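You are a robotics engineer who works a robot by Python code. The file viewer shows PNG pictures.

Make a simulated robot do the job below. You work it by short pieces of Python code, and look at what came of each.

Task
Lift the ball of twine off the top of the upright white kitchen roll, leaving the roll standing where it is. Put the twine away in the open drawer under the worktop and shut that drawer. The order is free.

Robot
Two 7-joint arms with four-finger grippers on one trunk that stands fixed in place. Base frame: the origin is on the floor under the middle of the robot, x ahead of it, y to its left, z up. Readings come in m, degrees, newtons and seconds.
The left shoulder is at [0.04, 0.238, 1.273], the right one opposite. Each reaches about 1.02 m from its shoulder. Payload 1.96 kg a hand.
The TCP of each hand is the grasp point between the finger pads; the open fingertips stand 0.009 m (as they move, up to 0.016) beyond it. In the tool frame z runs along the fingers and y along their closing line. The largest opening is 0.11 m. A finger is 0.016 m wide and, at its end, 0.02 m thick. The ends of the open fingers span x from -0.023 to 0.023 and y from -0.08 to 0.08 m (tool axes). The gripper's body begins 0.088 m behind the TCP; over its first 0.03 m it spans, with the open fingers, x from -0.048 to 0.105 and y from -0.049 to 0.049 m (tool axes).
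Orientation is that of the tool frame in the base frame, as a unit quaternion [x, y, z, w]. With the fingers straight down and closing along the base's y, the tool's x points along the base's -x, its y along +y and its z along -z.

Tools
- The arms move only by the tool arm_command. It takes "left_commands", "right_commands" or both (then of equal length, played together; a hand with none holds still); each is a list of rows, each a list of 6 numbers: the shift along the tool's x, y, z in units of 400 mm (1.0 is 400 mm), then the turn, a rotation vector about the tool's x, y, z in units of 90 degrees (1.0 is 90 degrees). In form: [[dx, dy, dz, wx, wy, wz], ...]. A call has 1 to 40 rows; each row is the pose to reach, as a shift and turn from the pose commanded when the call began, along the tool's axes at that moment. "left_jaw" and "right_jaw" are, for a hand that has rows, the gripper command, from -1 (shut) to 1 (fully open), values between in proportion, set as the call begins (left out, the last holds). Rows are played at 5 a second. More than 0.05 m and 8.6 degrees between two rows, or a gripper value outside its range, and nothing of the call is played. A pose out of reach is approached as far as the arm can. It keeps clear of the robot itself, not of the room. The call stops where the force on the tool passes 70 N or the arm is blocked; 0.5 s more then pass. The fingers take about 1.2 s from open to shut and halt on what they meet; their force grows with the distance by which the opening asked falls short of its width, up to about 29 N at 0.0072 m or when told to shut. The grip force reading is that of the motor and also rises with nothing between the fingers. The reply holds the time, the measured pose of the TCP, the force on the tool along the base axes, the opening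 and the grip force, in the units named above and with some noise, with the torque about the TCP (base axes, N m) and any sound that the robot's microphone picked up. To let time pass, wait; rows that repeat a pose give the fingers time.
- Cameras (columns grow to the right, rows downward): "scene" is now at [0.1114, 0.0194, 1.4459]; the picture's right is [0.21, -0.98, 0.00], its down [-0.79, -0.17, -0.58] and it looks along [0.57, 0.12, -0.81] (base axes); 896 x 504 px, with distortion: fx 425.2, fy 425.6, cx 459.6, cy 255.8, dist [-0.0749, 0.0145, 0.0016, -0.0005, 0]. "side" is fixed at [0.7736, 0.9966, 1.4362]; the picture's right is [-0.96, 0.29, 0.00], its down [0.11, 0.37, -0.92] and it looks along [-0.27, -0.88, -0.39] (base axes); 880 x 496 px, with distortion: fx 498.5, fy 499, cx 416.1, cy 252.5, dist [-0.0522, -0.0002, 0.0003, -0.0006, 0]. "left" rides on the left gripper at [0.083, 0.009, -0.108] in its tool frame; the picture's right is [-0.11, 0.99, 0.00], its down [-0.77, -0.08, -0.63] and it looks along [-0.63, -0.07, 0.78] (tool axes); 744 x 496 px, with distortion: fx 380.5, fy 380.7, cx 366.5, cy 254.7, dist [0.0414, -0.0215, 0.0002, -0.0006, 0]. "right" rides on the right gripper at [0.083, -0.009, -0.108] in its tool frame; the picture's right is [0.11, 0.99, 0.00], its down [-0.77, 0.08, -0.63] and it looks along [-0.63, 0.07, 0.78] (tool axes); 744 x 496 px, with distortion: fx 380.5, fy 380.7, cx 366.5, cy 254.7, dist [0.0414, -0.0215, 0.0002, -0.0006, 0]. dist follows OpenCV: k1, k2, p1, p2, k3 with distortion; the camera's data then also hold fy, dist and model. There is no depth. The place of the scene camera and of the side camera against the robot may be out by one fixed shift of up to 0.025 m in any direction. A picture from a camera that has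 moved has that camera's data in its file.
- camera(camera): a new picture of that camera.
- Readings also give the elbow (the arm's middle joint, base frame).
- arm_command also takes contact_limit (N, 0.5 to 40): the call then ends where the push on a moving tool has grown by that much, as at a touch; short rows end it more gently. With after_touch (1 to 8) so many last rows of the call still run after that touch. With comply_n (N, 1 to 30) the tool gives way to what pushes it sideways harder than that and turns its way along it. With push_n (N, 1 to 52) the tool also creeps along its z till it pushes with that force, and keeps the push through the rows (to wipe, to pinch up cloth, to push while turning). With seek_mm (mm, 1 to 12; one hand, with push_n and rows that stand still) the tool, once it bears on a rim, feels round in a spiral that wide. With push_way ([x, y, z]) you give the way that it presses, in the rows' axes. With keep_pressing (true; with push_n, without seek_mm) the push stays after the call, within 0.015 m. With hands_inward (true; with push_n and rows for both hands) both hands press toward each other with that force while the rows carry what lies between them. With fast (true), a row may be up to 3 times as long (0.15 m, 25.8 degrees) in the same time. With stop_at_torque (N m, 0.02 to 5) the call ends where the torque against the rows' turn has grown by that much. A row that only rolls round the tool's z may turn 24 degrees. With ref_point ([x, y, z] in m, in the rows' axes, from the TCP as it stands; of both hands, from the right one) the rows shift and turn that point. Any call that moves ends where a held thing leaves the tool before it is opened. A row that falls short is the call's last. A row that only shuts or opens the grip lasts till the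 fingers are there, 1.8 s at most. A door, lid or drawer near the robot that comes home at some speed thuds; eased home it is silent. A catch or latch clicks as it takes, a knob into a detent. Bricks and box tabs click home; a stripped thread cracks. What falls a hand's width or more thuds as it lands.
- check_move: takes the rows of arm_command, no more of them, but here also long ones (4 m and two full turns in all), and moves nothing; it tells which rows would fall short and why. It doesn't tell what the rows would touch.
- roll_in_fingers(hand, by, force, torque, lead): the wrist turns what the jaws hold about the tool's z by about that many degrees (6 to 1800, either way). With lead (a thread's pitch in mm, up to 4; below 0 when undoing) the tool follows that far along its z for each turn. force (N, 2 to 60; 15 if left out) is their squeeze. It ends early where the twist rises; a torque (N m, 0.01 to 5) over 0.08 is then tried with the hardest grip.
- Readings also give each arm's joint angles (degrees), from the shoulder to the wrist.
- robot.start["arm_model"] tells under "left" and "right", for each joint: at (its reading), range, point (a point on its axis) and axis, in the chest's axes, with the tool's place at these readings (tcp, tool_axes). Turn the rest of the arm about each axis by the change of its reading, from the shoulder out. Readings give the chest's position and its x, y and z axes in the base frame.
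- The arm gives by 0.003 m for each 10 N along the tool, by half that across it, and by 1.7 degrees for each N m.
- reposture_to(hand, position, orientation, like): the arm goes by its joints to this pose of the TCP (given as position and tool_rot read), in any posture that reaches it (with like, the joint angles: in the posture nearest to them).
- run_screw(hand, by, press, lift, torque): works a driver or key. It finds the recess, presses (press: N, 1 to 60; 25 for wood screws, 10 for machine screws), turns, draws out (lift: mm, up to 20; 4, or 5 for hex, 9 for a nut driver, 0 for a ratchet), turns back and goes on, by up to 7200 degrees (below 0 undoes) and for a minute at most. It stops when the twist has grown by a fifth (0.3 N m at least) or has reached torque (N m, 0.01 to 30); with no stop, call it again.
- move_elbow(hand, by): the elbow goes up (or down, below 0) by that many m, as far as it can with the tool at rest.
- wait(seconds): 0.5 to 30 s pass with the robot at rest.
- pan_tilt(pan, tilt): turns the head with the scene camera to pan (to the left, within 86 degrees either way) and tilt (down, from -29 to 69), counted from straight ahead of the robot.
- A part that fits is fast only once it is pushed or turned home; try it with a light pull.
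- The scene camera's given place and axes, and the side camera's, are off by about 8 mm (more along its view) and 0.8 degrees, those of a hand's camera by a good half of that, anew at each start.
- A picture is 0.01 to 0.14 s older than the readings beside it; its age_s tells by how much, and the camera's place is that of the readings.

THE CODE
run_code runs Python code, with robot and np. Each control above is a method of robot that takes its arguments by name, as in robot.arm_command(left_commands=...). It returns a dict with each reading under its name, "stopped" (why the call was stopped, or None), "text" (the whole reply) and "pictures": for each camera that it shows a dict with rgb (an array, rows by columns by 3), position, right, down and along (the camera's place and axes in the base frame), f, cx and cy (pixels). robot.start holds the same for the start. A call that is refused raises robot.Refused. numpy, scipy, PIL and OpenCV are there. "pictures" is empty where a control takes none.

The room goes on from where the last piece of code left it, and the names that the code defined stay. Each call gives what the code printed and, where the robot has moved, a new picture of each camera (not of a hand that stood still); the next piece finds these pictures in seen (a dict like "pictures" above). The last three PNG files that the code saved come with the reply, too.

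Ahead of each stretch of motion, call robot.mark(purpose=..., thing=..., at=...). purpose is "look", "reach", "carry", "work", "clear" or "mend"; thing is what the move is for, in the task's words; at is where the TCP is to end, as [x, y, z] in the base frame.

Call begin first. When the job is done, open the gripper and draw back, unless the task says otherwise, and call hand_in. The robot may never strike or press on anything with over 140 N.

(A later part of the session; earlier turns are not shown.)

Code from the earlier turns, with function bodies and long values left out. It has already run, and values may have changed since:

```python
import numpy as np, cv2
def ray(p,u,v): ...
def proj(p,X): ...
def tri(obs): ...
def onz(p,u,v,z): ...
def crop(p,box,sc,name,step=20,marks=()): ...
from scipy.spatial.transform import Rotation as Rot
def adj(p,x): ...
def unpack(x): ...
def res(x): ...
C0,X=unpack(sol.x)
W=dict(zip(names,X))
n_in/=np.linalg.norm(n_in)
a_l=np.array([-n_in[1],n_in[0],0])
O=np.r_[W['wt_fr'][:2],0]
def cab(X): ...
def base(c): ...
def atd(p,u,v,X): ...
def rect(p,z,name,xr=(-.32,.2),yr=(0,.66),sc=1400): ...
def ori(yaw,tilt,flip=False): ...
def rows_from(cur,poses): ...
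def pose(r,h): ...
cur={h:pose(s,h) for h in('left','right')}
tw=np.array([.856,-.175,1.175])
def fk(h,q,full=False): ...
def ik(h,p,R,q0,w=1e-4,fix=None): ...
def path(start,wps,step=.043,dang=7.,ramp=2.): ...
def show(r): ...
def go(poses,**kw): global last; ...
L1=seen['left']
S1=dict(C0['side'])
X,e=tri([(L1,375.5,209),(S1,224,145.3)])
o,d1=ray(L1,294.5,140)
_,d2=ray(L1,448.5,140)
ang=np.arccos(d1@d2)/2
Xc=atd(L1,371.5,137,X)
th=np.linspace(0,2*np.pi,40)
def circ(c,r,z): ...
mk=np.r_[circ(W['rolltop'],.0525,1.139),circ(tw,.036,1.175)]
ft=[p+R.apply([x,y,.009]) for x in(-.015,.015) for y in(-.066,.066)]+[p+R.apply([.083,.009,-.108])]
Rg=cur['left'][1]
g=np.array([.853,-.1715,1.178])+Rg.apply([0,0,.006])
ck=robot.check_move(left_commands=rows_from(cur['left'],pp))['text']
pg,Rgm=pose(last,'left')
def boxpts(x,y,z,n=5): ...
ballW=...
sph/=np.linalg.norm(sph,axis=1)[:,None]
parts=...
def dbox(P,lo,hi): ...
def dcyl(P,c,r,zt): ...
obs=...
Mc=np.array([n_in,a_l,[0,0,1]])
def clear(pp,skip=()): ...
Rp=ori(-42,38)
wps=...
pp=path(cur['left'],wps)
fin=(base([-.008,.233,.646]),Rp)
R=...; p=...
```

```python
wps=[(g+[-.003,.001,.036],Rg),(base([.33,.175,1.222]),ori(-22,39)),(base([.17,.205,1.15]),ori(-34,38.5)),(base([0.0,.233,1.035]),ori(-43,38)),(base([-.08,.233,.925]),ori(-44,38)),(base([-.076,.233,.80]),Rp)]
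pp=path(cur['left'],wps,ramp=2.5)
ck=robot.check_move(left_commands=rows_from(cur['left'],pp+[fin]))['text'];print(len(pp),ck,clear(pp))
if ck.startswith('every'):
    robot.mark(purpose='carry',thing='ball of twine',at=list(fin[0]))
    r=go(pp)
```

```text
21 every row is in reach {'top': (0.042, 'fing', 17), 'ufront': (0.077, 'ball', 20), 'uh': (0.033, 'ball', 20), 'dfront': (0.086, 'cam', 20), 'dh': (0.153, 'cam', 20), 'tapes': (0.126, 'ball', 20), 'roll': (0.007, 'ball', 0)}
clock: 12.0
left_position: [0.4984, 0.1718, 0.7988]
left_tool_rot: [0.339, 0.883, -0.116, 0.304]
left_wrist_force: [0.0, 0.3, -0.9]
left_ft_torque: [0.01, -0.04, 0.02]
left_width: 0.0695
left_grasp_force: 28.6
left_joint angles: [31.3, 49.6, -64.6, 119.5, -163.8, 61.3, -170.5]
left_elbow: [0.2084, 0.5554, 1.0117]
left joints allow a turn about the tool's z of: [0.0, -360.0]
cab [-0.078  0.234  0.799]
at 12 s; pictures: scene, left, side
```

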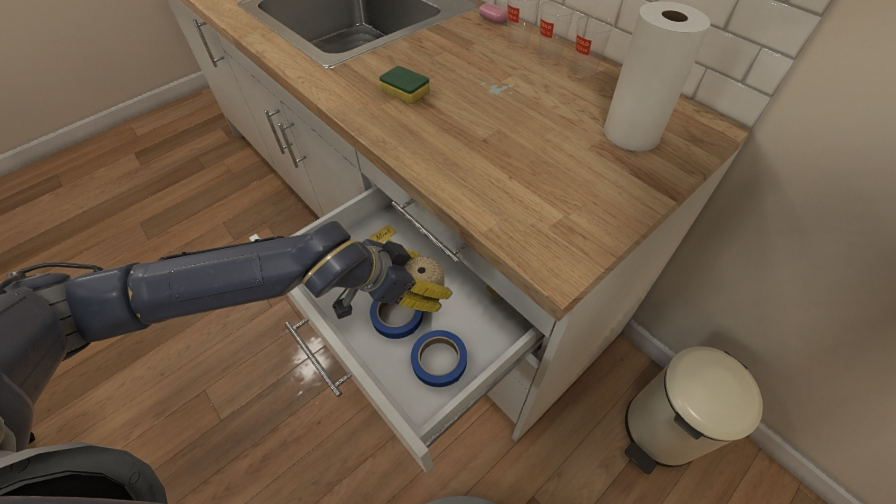

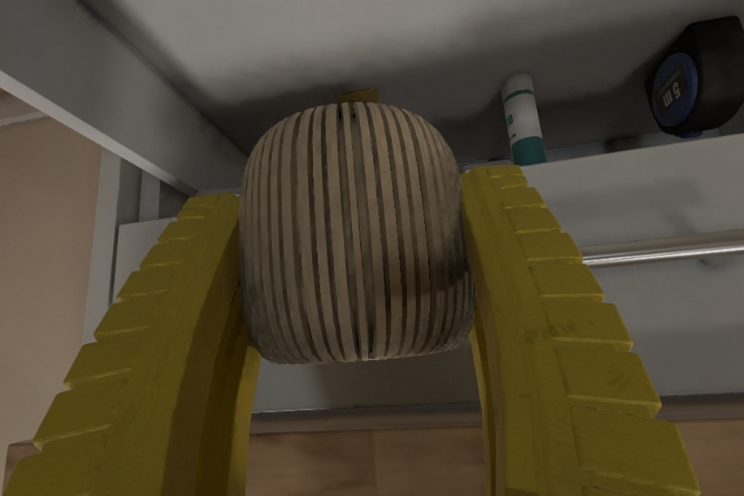

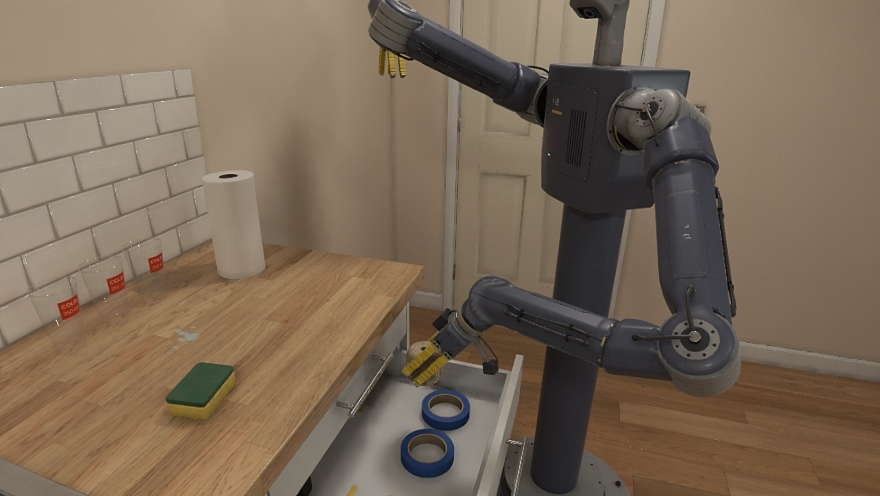

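```python
L2=seen['left']
for a,b,c in[((377,88),(485.5,289),(361,411.5)),((338,95),(495.5,296.5),(365,402.5))]:
    X,e=tri([(L2,*a),(C0['scene'],*b),(C0['side'],*c)]);print(cab(X),e)
def onx(p,u,v,x):
    o,d=ray(p,u,v);return cab(o+d*(x-cab(o)[0])/(d@n_in))
print('handle',onx(L2,660,253,0),'ufront bottom',onx(L2,640,149,.038),onx(L2,120,225,.038),'top',onx(L2,720,394,.038))
print('glue',cab(onz(L2,516,75,.612)),'tape measure',cab(onz(L2,700,20,.612)))
for yp in(-42,-44,-46):
    Rp2=ori(yp,38)
    pp=path(cur['left'],[(base([-.05,.233,.722]),Rp2),(base([-.012,.233,.675]),Rp2),(base([-.006,.233,.658]),Rp2)],step=.028)
    fin=(base([-.006,.233,.638]),Rp2)
    print(yp,len(pp),clear(pp),robot.check_move(left_commands=rows_from(cur['left'],pp+[fin]))['text'])
```

```text
[0.082 0.222 0.614] [array([-0.9, -2.1]), array([-0.2, -0.5]), array([-0.3, -0.5])]
[0.084 0.189 0.614] [array([ 2.9, -0.4]), array([0.6, 0.5]), array([ 0.4, -0.4])]
handle [-0.     0.362  0.798] ufront bottom [0.038 0.385 0.727] [0.038 0.017 0.727] top [0.038 0.393 0.869]
glue [0.107 0.342 0.612] tape measure [0.083 0.469 0.612]
-42 8 {'top': (0.064, 'ball', 0), 'ufront': (0.026, 'ball', 5), 'uh': (0.022, 'body', 5), 'dfront': (0.029, 'cam', 4), 'dh': (0.089, 'cam', 7), 'tapes': (0.016, 'fing', 7), 'roll': (0.331, 'ball', 7)} every row is in reach
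-44 8 {'top': (0.064, 'ball', 0), 'ufront': (0.026, 'ball', 5), 'uh': (0.021, 'body', 5), 'dfront': (0.029, 'cam', 4), 'dh': (0.089, 'cam', 7), 'tapes': (0.014, 'fing', 7), 'roll': (0.331, 'ball', 7)} every row is in reach
-46 8 {'top': (0.064, 'ball', 0), 'ufront': (0.026, 'ball', 5), 'uh': (0.019, 'body', 5), 'dfront': (0.029, 'cam', 3), 'dh': (0.09, 'cam', 7), 'tapes': (0.012, 'fing', 7), 'roll': (0.331, 'ball', 7)} every row is in reach
at 12 s; pictures: scene, side
```

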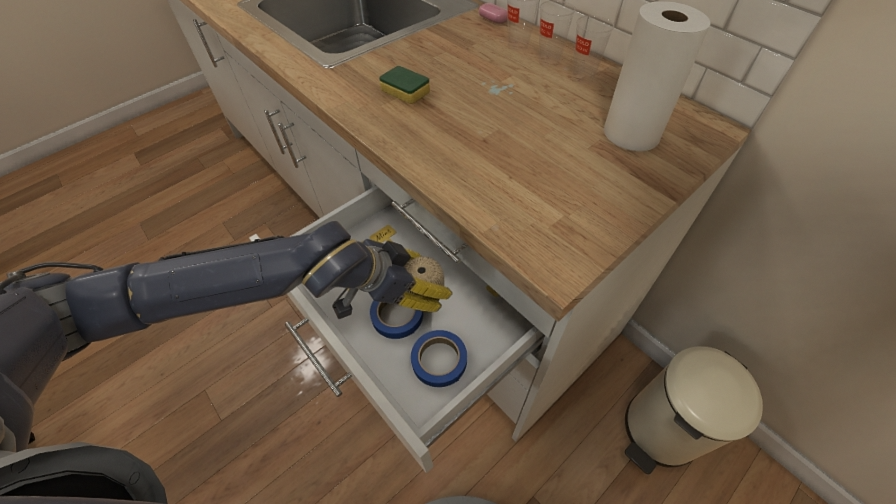

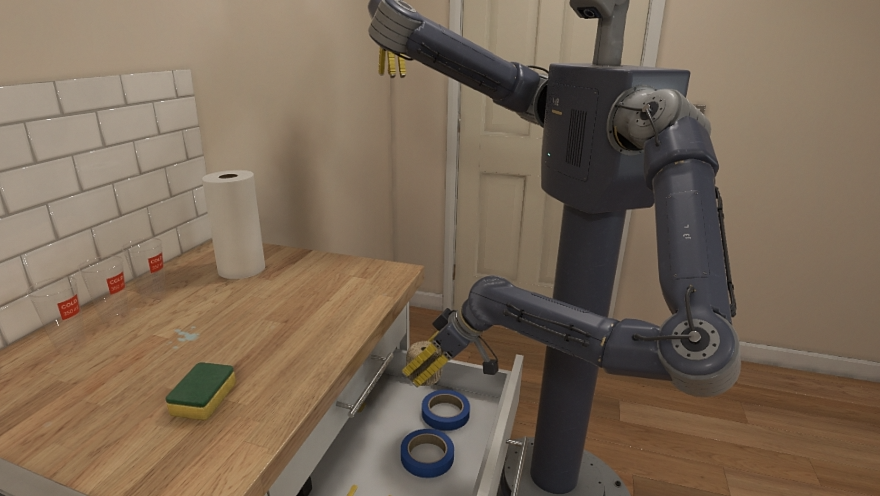

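```python
Rp2=ori(-43,38)
pp=path(cur['left'],[(base([-.048,.233,.722]),Rp2),(base([-.010,.233,.675]),Rp2),(base([-.002,.233,.659]),Rp2)],step=.028)
robot.mark(purpose='carry',thing='ball of twine',at=list(base([-.002,.233,.648])))
r=go(pp)
if not r['stopped'] and np.linalg.norm(r['left_wrist_force'])<3:
    r=go([(base([-.002,.233,z]),Rp2) for z in np.arange(.656,.6395,-.0025)],contact_limit=2.5)
```

```text
clock: 14.0
left_position: [0.5584, 0.1288, 0.6579]
left_tool_rot: [0.346, 0.88, -0.119, 0.303]
left_wrist_force: [1.0, 0.9, -2.3]
left_ft_torque: [0.03, 0.0, 0.01]
left_width: 0.0695
left_grasp_force: 28.5
left_joint angles: [38.6, 37.1, -81.9, 91.1, -161.2, 38.4, -161.0]
left_elbow: [0.2781, 0.4766, 0.9851]
left joints allow a turn about the tool's z of: [20.0, -360.0]
cab [-0.004  0.234  0.658]
clock: 15.5
left_position: [0.5609, 0.1264, 0.6525]
left_tool_rot: [0.346, 0.88, -0.119, 0.303]
left_wrist_force: [0.5, 1.0, 0.5]
left_ft_torque: [0.03, -0.02, 0.0]
left_width: 0.0695
left_grasp_force: 28.4
left_joint angles: [38.4, 36.5, -82.0, 89.8, -160.9, 37.5, -161.0]
left_elbow: [0.2758, 0.4755, 0.9793]
left joints allow a turn about the tool's z of: [20.0, -360.0]
stopped in row 5 (left hand): the force on the tool changed by as much as was asked; the commanded pose now lies on the row's line, as far along as the tool got
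cab [-0.001  0.233  0.652]
at 15 s; pictures: scene, left, side
```

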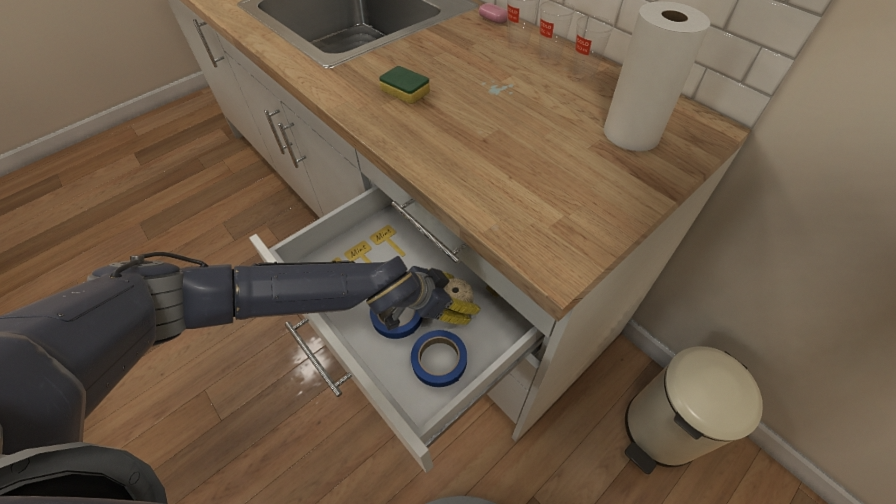

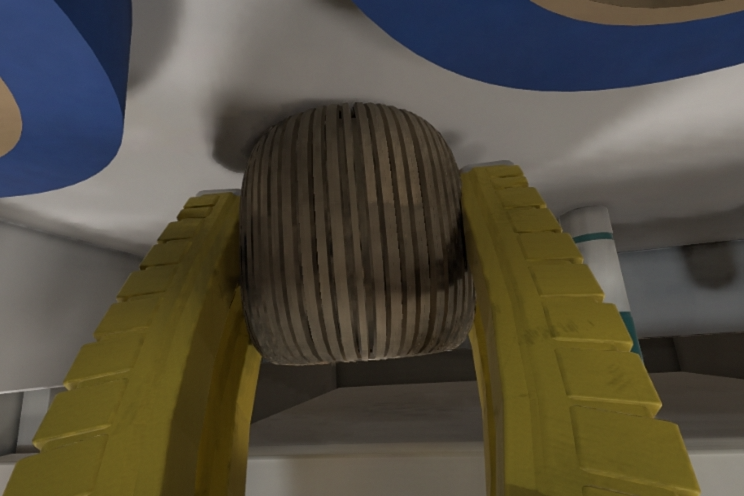

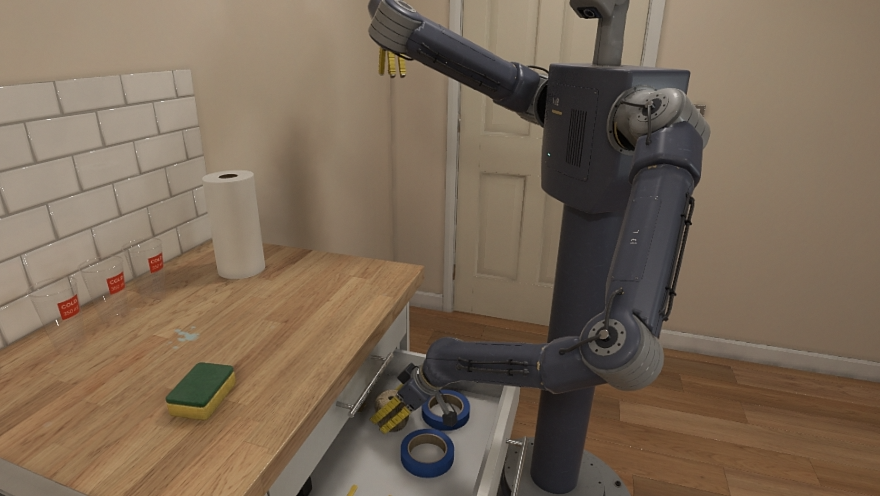

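```python
cur['left']=(base([-.002,.233,.6525]),Rp2)
out=(cur['left'][0]-Rp2.apply([0,0,.10]),Rp2)
p_out=path(cur['left'],[out],step=.03)
print(cab(out[0]),clear(p_out,skip=('ball',)))
for yq,tq in[(-35.4,25),(-38,25),(-42,25),(-38,30)]:
    Rq=ori(yq,tq)
    p_h=path(out,[(base([-.15,.265,.785]),ori(-43,33)),(base([-.29,.305,.775]),ori(-42,27)),(base([-.355,.326,.71]),Rq),(base([-.353,.326,.65]),Rq),(base([-.335,.326,.632]),Rq)],step=.04)
    print(yq,tq,len(p_h),clear(p_h[:-2],skip=('ball',)))
    print(robot.check_move(left_commands=rows_from(cur['left'],p_out+p_h+[(base([x,.326,.632]),Rq) for x in np.linspace(-.3,-.01,8)]))['text'])
```

```text
[-0.063  0.241  0.731] {'top': (0.079, 'body', 3), 'ufront': (0.042, 'fing', 0), 'uh': (0.028, 'body', 0), 'dfront': (0.024, 'cam', 4), 'dh': (0.088, 'cam', 2), 'tapes': (0.014, 'fing', 1), 'roll': (0.34, 'fing', 0)}
-35.4 25 13 {'top': (0.083, 'body', 0), 'ufront': (0.071, 'fing', 0), 'uh': (0.052, 'fing', 0), 'dfront': (0.027, 'cam', 0), 'dh': (0.021, 'fing', 10), 'tapes': (0.075, 'fing', 0), 'roll': (0.404, 'fing', 0)}
every row is in reach
-38 25 13 {'top': (0.083, 'body', 0), 'ufront': (0.071, 'fing', 0), 'uh': (0.052, 'fing', 0), 'dfront': (0.027, 'cam', 0), 'dh': (0.018, 'fing', 10), 'tapes': (0.075, 'fing', 0), 'roll': (0.404, 'fing', 0)}
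every row is in reach
-42 25 13 {'top': (0.083, 'body', 0), 'ufront': (0.071, 'fing', 0), 'uh': (0.052, 'fing', 0), 'dfront': (0.027, 'cam', 0), 'dh': (0.014, 'fing', 10), 'tapes': (0.075, 'fing', 0), 'roll': (0.404, 'fing', 0)}
every row is in reach
-38 30 13 {'top': (0.083, 'body', 0), 'ufront': (0.071, 'fing', 0), 'uh': (0.052, 'fing', 0), 'dfront': (0.027, 'cam', 0), 'dh': (0.019, 'fing', 10), 'tapes': (0.075, 'fing', 0), 'roll': (0.404, 'fing', 0)}
every row is in reach
at 15 s; pictures: scene, side
```

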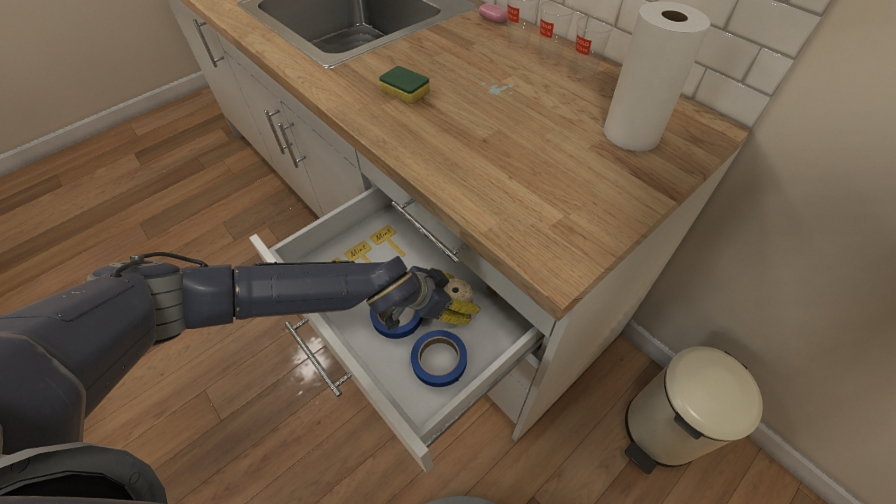

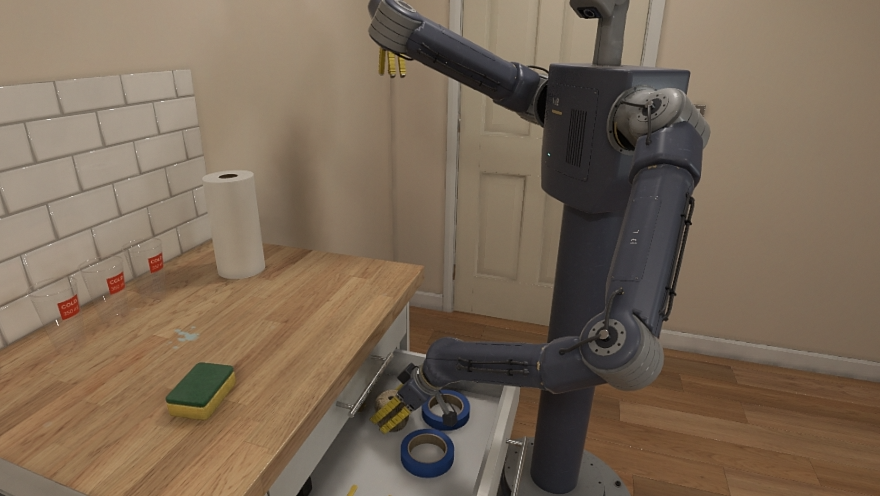

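```python
out=(base([-.062,.241,.738]),Rp2)
robot.mark(purpose='clear',thing='ball of twine',at=list(out[0]))
r=go([cur['left']],left_jaw=.8)
if r['left_width']>.092:
    r=go(path(cur['left'],[out],step=.03))
```

```text
clock: 16.4
left_position: [0.5592, 0.1267, 0.6517]
left_tool_rot: [0.346, 0.88, -0.119, 0.303]
left_wrist_force: [-0.1, -0.3, -0.8]
left_mean force: [-0.17, -0.23, -0.13]
left_ft_torque: [-0.03, 0.02, -0.01]
left_width: 0.0992
left_grasp_force: 0.6
left_joint angles: [38.3, 36.5, -82.0, 89.9, -161.1, 37.6, -160.9]
left_elbow: [0.277, 0.4778, 0.983]
left joints allow a turn about the tool's z of: [20.0, -360.0]
cab [-0.002  0.233  0.652]
clock: 18.0
left_position: [0.5122, 0.1689, 0.7379]
left_tool_rot: [0.346, 0.881, -0.118, 0.302]
left_wrist_force: [-0.2, 1.2, -0.4]
left_ft_torque: [-0.02, 0.0, 0.05]
left_width: 0.0992
left_grasp_force: 0.7
left_joint angles: [39.1, 48.1, -80.1, 109.3, -163.8, 47.1, -160.0]
left_elbow: [0.2469, 0.5432, 1.0294]
left joints allow a turn about the tool's z of: [10.0, -360.0]
cab [-0.065  0.24   0.738]
at 18 s; pictures: scene, left, side
```

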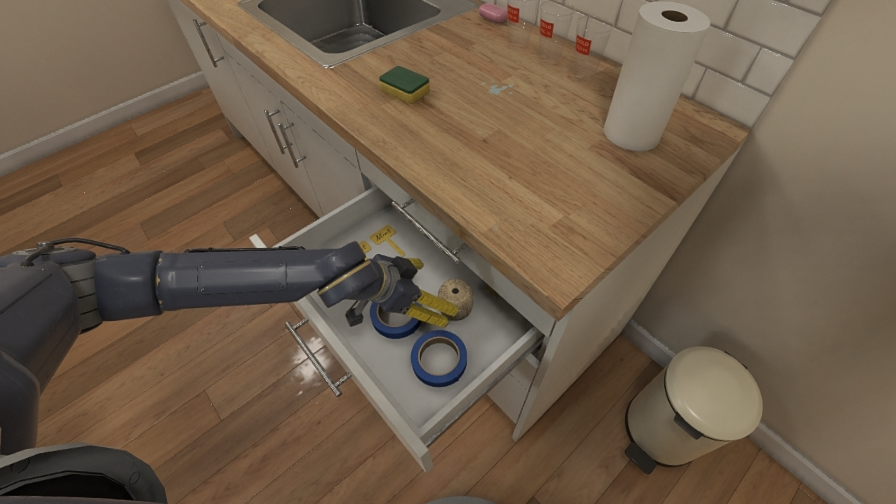

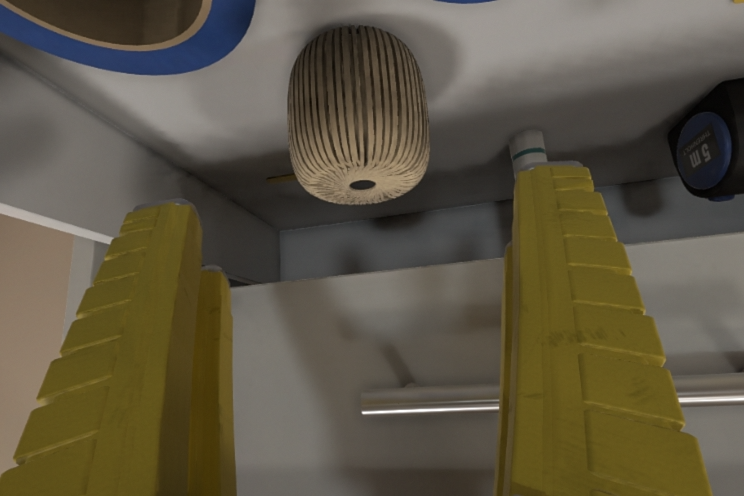

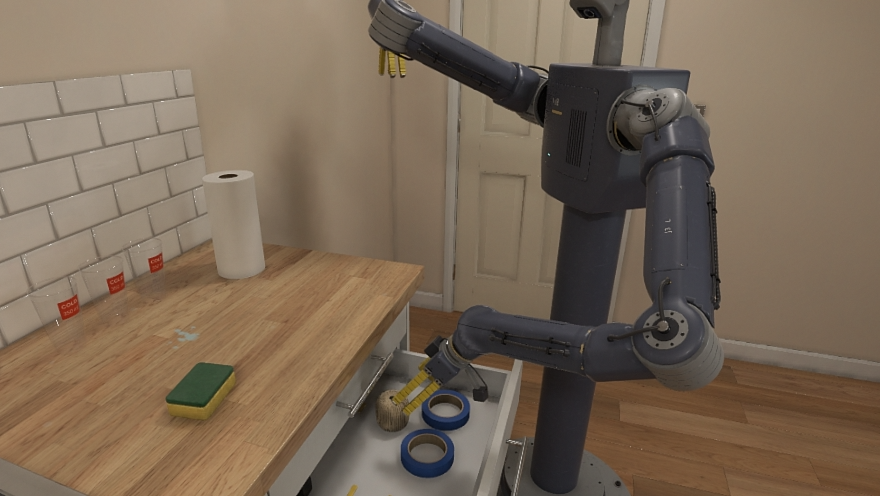

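```python
Rq=ori(-36,25)
p_h=path(cur['left'],[(base([-.15,.265,.79]),ori(-43,33)),(base([-.29,.305,.778]),ori(-41,27)),(base([-.357,.326,.712]),Rq),(base([-.354,.326,.652]),Rq),(base([-.335,.326,.633]),Rq)],step=.04)
ck=robot.check_move(left_commands=rows_from(cur['left'],p_h+[(base([x,.326,.632]),Rq) for x in np.linspace(-.3,-.01,8)]))['text'];print(ck,clear(p_h[:-2],skip=('ball',)))
if ck.startswith('every'):
    robot.mark(purpose='reach',thing='open drawer',at=list(p_h[-1][0]))
    r=go(p_h,left_jaw=-1)
```

```text
every row is in reach {'top': (0.08, 'body', 0), 'ufront': (0.07, 'fing', 0), 'uh': (0.047, 'fing', 0), 'dfront': (0.033, 'cam', 0), 'dh': (0.021, 'fing', 11), 'tapes': (0.081, 'fing', 0), 'roll': (0.403, 'fing', 0)}
clock: 21.3
left_position: [0.339, 0.3943, 0.6328]
left_tool_rot: [0.301, 0.928, -0.068, 0.207]
left_wrist_force: [0.2, -0.5, -0.1]
left_ft_torque: [0.01, 0.02, 0.01]
left_width: 0.0
left_grasp_force: 22.5
left_joint angles: [12.0, 67.0, -70.2, 105.9, -162.4, 30.7, -159.2]
left_elbow: [0.0941, 0.6345, 1.078]
left joints allow a turn about the tool's z of: [10.0, -360.0]
cab [-0.337  0.323  0.633]
at 21 s; pictures: scene, left, side
```

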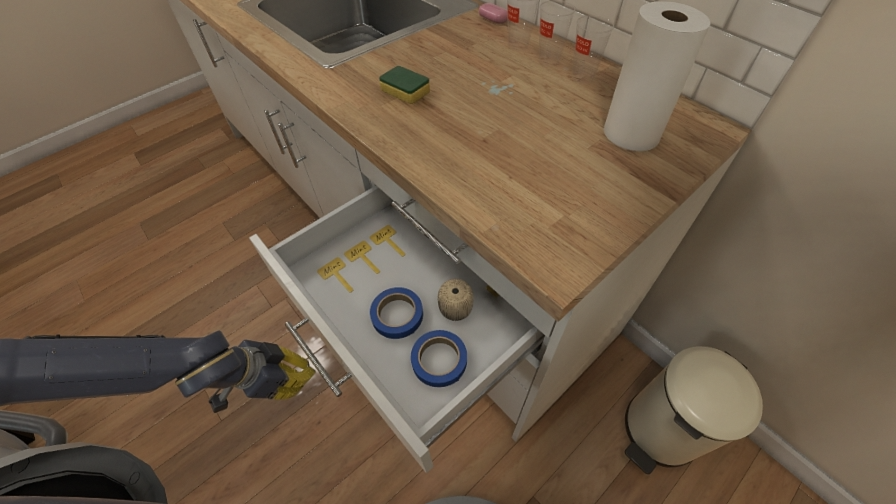

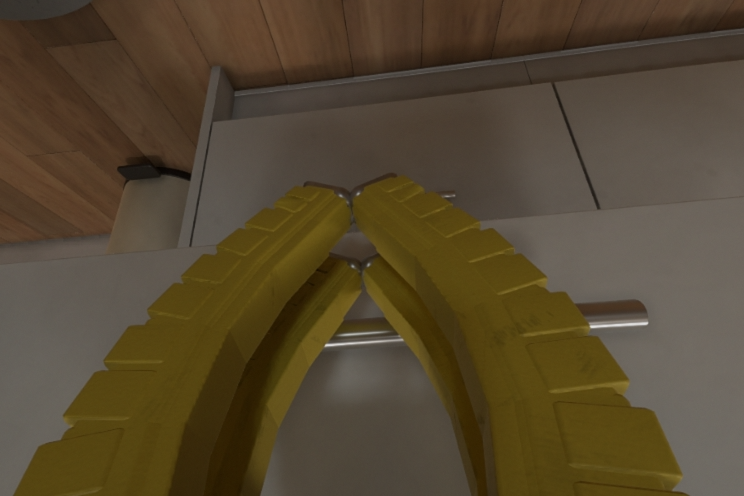

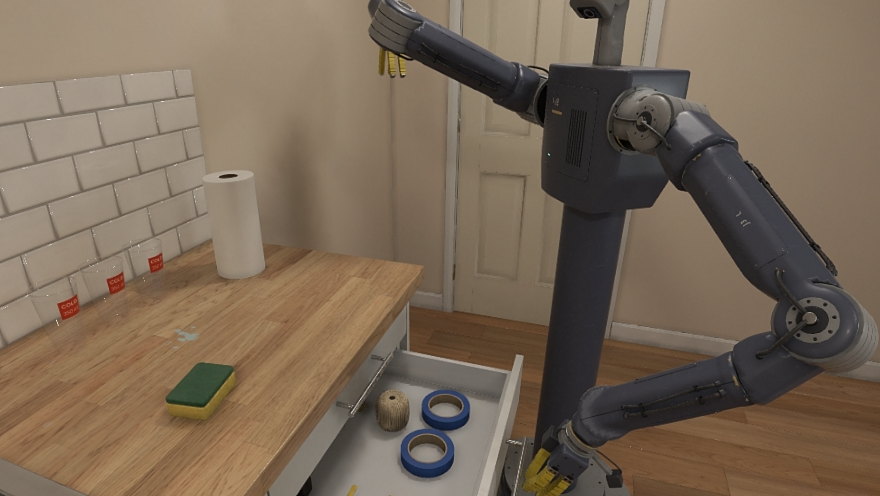

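```python
L3=seen['left'];p,R=pose(last,'left')
X,e=tri([(L3,645,313),(C0['scene'],286,322)]);print(cab(X),e)
h=onx(L3,365,331,-.299);print(h,R.inv().apply(base(h)-p))
o,d=ray(L3,361,262);o=R.inv().apply(o-p);d=R.inv().apply(d);print('far tip',o+d*(-.008-o[0])/d[0])
o,d=ray(L3,352,194);o=R.inv().apply(o-p);d=R.inv().apply(d);print('near tip',o+d*(.022-o[0])/d[0])
print('front bottom',onx(L3,600,210,-.26),'lower handle',onx(L3,450,195,0))
```

```text
[-0.299  0.427  0.653] [array([-2.3, -0.7]), array([-0.3, -0.2])]
[-0.299  0.317  0.653] [-0.043 -0.006 -0.002]
far tip [-0.008 -0.003  0.002]
near tip [ 0.022 -0.003  0.   ]
front bottom [-0.26   0.449  0.583] lower handle [-0.     0.416  0.39 ]
at 21 s; pictures: none, as the robot has not moved
```

```python
st=np.array([.004,.006,.006,.006,.007,.009,.012,.015]+[.018]*11+[.015,.011,.007,.004]);xs=-.335+np.cumsum(st);print(xs[-1],len(xs))
pp=[(base([x,.327,np.interp(x,[-.335,-.322],[.633,.623])]),Rq) for x in xs]
ck=robot.check_move(left_commands=rows_from(cur['left'],pp+[(base([-.005,.327,.623]),Rq)]))['text'];print(ck)
if ck.startswith('every'):
    robot.mark(purpose='work',thing='open drawer',at=list(base([-.016,.327,.623])))
    r=go(pp)
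```

```text
-0.03500000000000003 23
every row is in reach
clock: 26.2
left_position: [0.5838, 0.2244, 0.6203]
left_tool_rot: [0.3, 0.929, -0.068, 0.205]
left_wrist_force: [-5.2, 0.6, -1.4]
left_ft_torque: [-0.05, 0.02, 0.01]
left_width: 0.0
left_grasp_force: 24.2
left_joint angles: [54.1, 37.4, -103.9, 80.2, -143.2, 34.3, -155.6]
left_elbow: [0.3341, 0.4819, 1.0494]
left joints allow a turn about the tool's z of: [70.0, -360.0]
cab [-0.039  0.327  0.62 ]
at 26 s; pictures: scene, left, side
```

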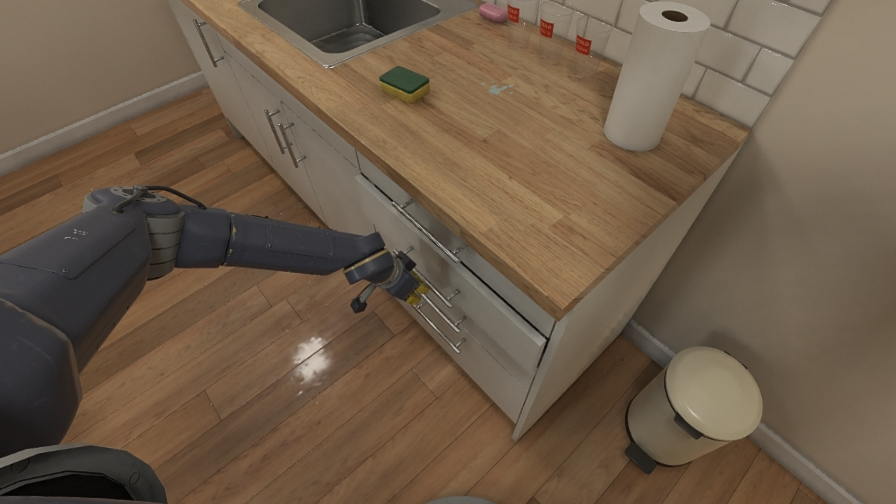

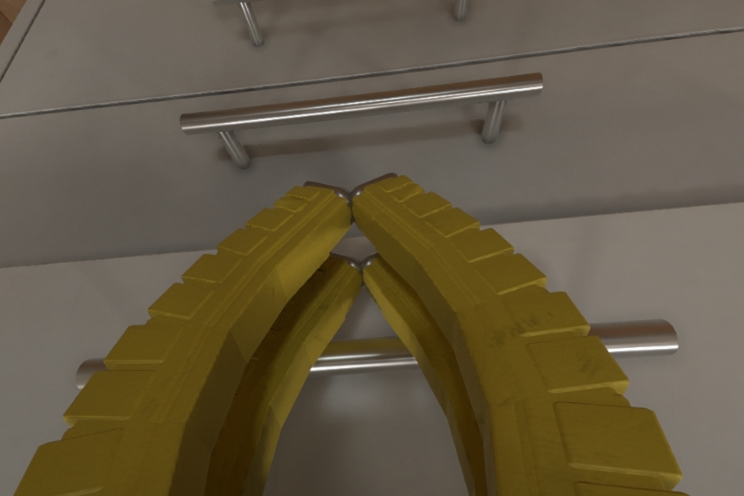

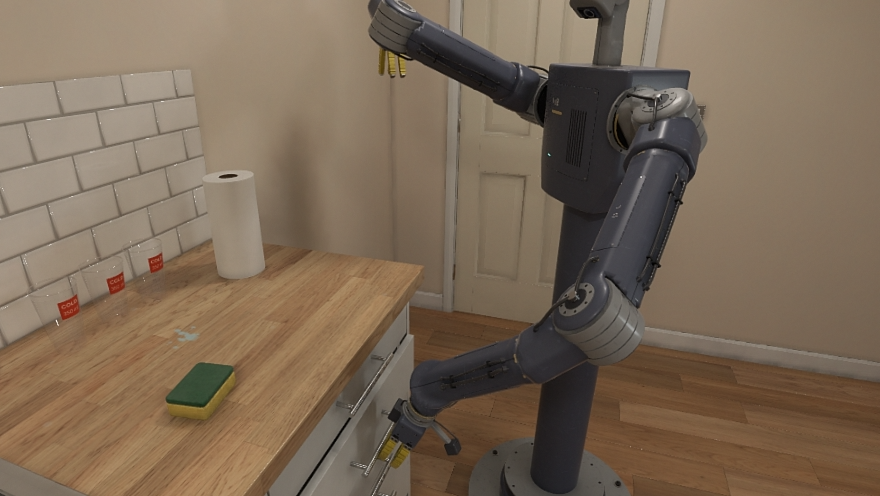

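```python
robot.mark(purpose='work',thing='open drawer',at=list(base([-.016,.327,.623])))
r=go([(base([x,.327,.623]),Rq) for x in np.arange(-.032,-.0015,.003)],contact_limit=9)
```

```text
clock: 28.4
left_position: [0.6006, 0.214, 0.6215]
left_tool_rot: [0.301, 0.928, -0.068, 0.207]
left_wrist_force: [-1.9, 0.2, -0.5]
left_ft_torque: [-0.04, -0.03, 0.03]
left_width: 0.0
left_grasp_force: 24.0
left_joint angles: [57.2, 35.0, -108.2, 77.7, -140.5, 32.0, -153.4]
left_elbow: [0.3546, 0.4674, 1.0595]
left joints allow a turn about the tool's z of: [70.0, -360.0]
heard: click
stopped in row 9 (left hand): the force on the tool changed by as much as was asked; the commanded pose now lies on the row's line, as far along as the tool got
cab [-0.019  0.328  0.622]
at 28 s; pictures: scene, left, side
```

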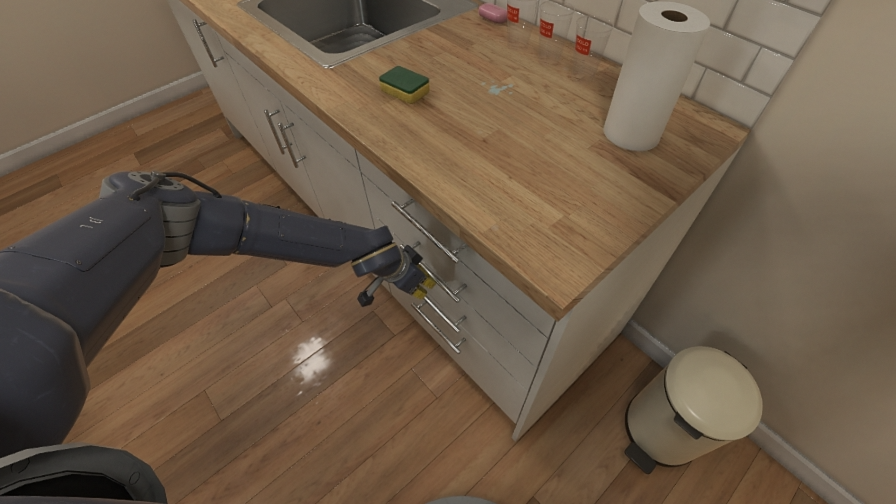

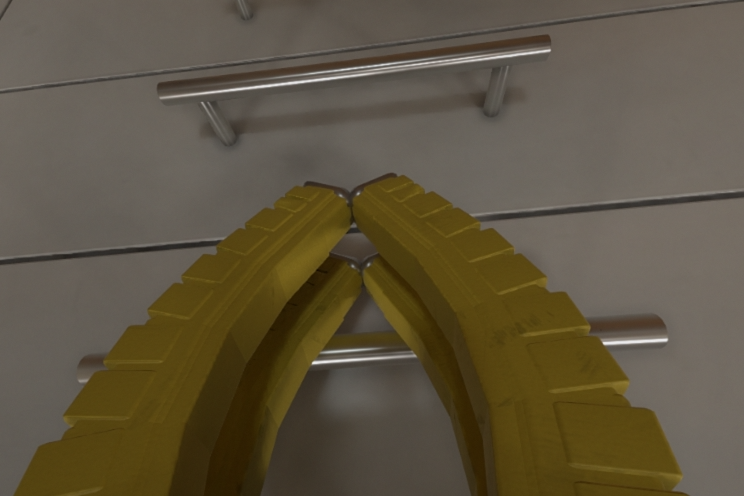

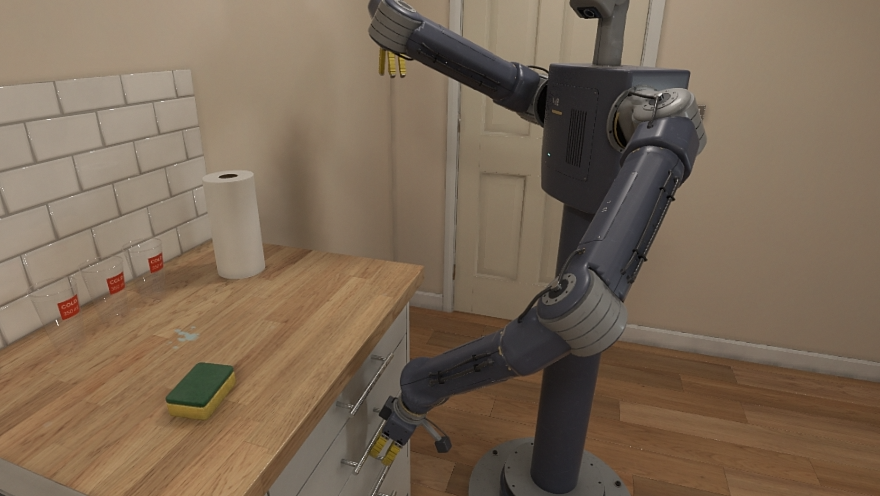

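```python
end=(base([-.17,.335,.68]),Rq)
pp=path(cur['left'],[end],step=.04,ramp=1.5)
ck=robot.check_move(left_commands=rows_from(cur['left'],pp))['text'];print(ck)
if ck.startswith('every'):
    robot.mark(purpose='clear',thing='drawer',at=list(end[0]))
    r=go(pp,left_jaw=1)
    sc=robot.camera(camera='scene')['pictures']['scene'];sd=robot.camera(camera='side')['pictures']['side']
    crop(sc,(340,140,590,450),3,'a.png');crop(sd,(260,280,460,496),4,'b.png')
```

```text
every row is in reach
clock: 30.1
left_position: [0.4808, 0.3085, 0.6813]
left_tool_rot: [0.303, 0.928, -0.063, 0.206]
left_wrist_force: [0.4, -0.4, 0.4]
left_ft_torque: [-0.03, -0.01, -0.01]
left_width: 0.11
left_grasp_force: 0.0
left_joint angles: [55.1, 55.9, -106.7, 103.7, -157.3, 38.4, -147.2]
left_elbow: [0.2604, 0.5859, 1.1086]
left joints allow a turn about the tool's z of: [40.0, -360.0]
cab [-0.171  0.335  0.681]
at 30 s; pictures: scene, left, side, a.png, b.png
```

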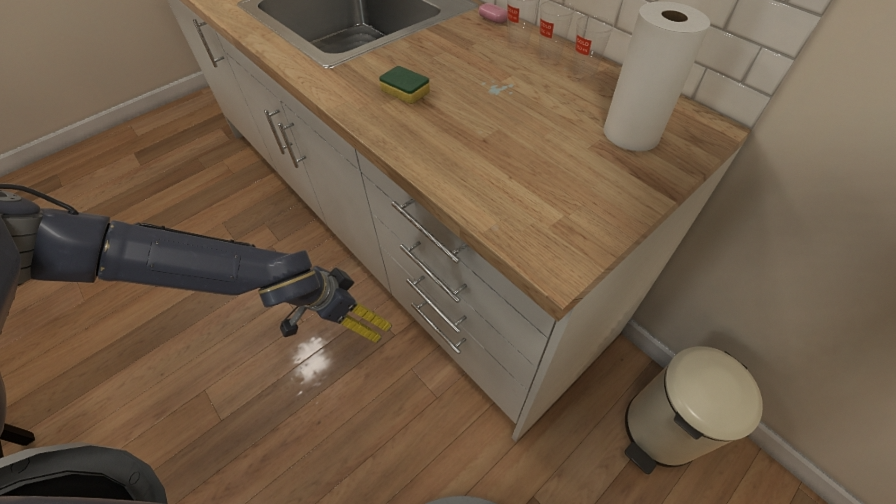

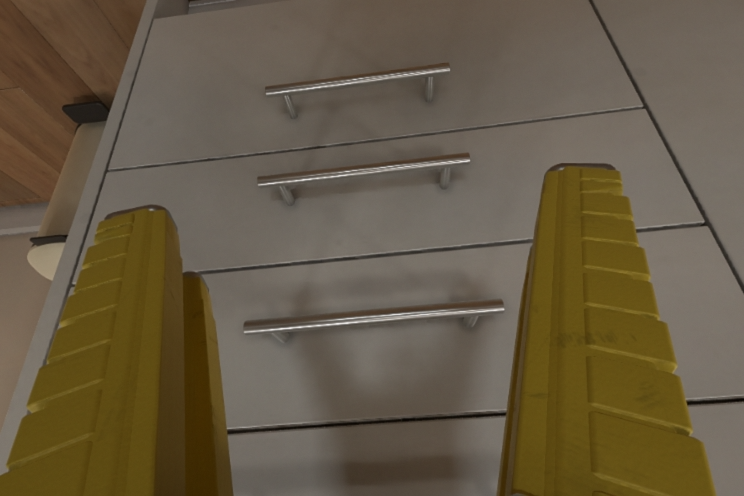

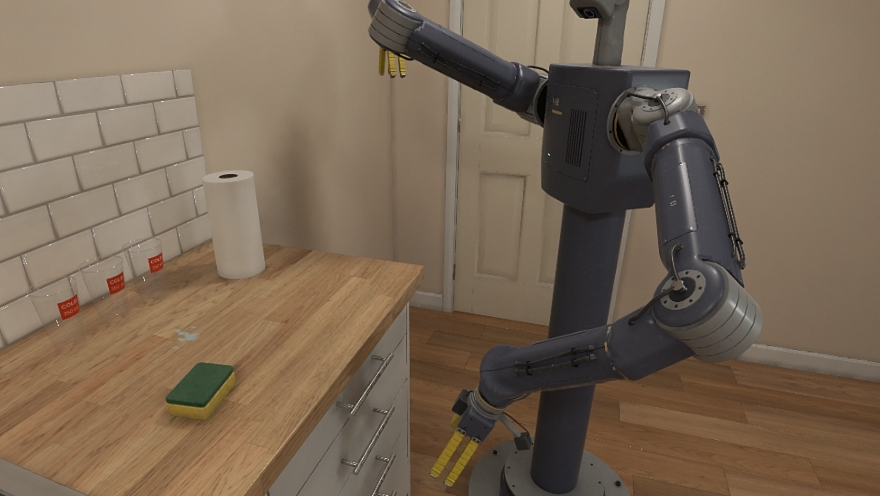

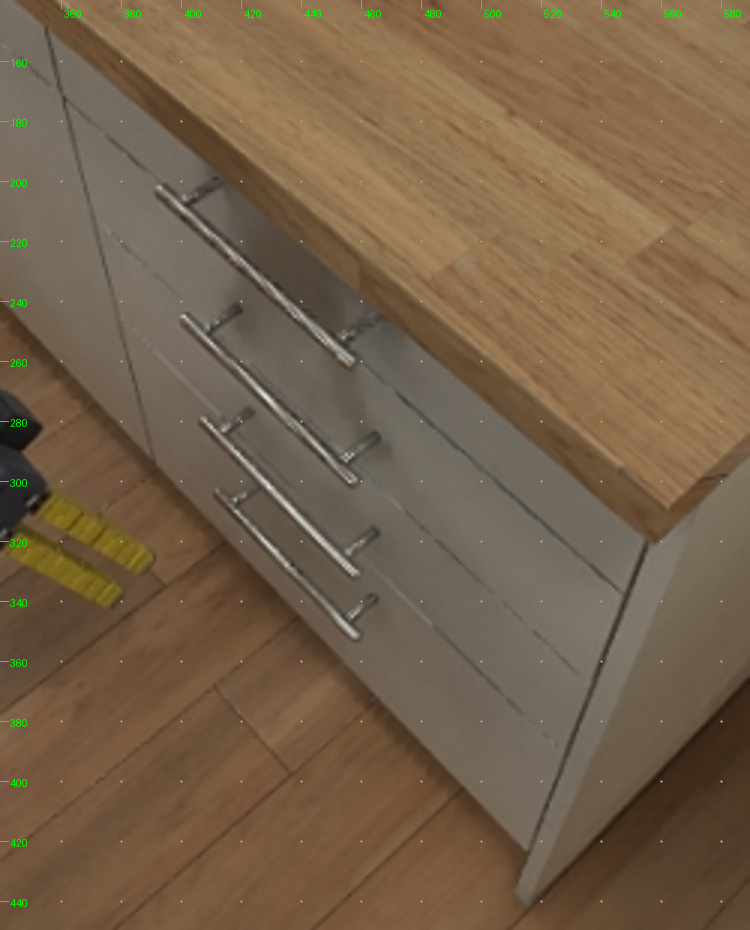

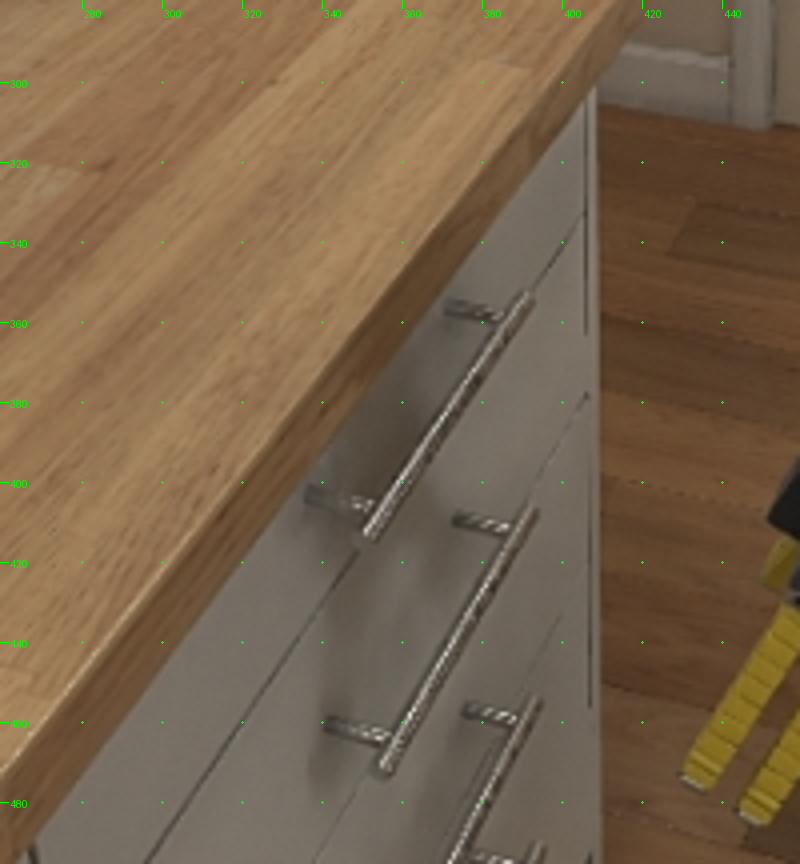

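Request:
hand_in()

```text
Handed in.
```

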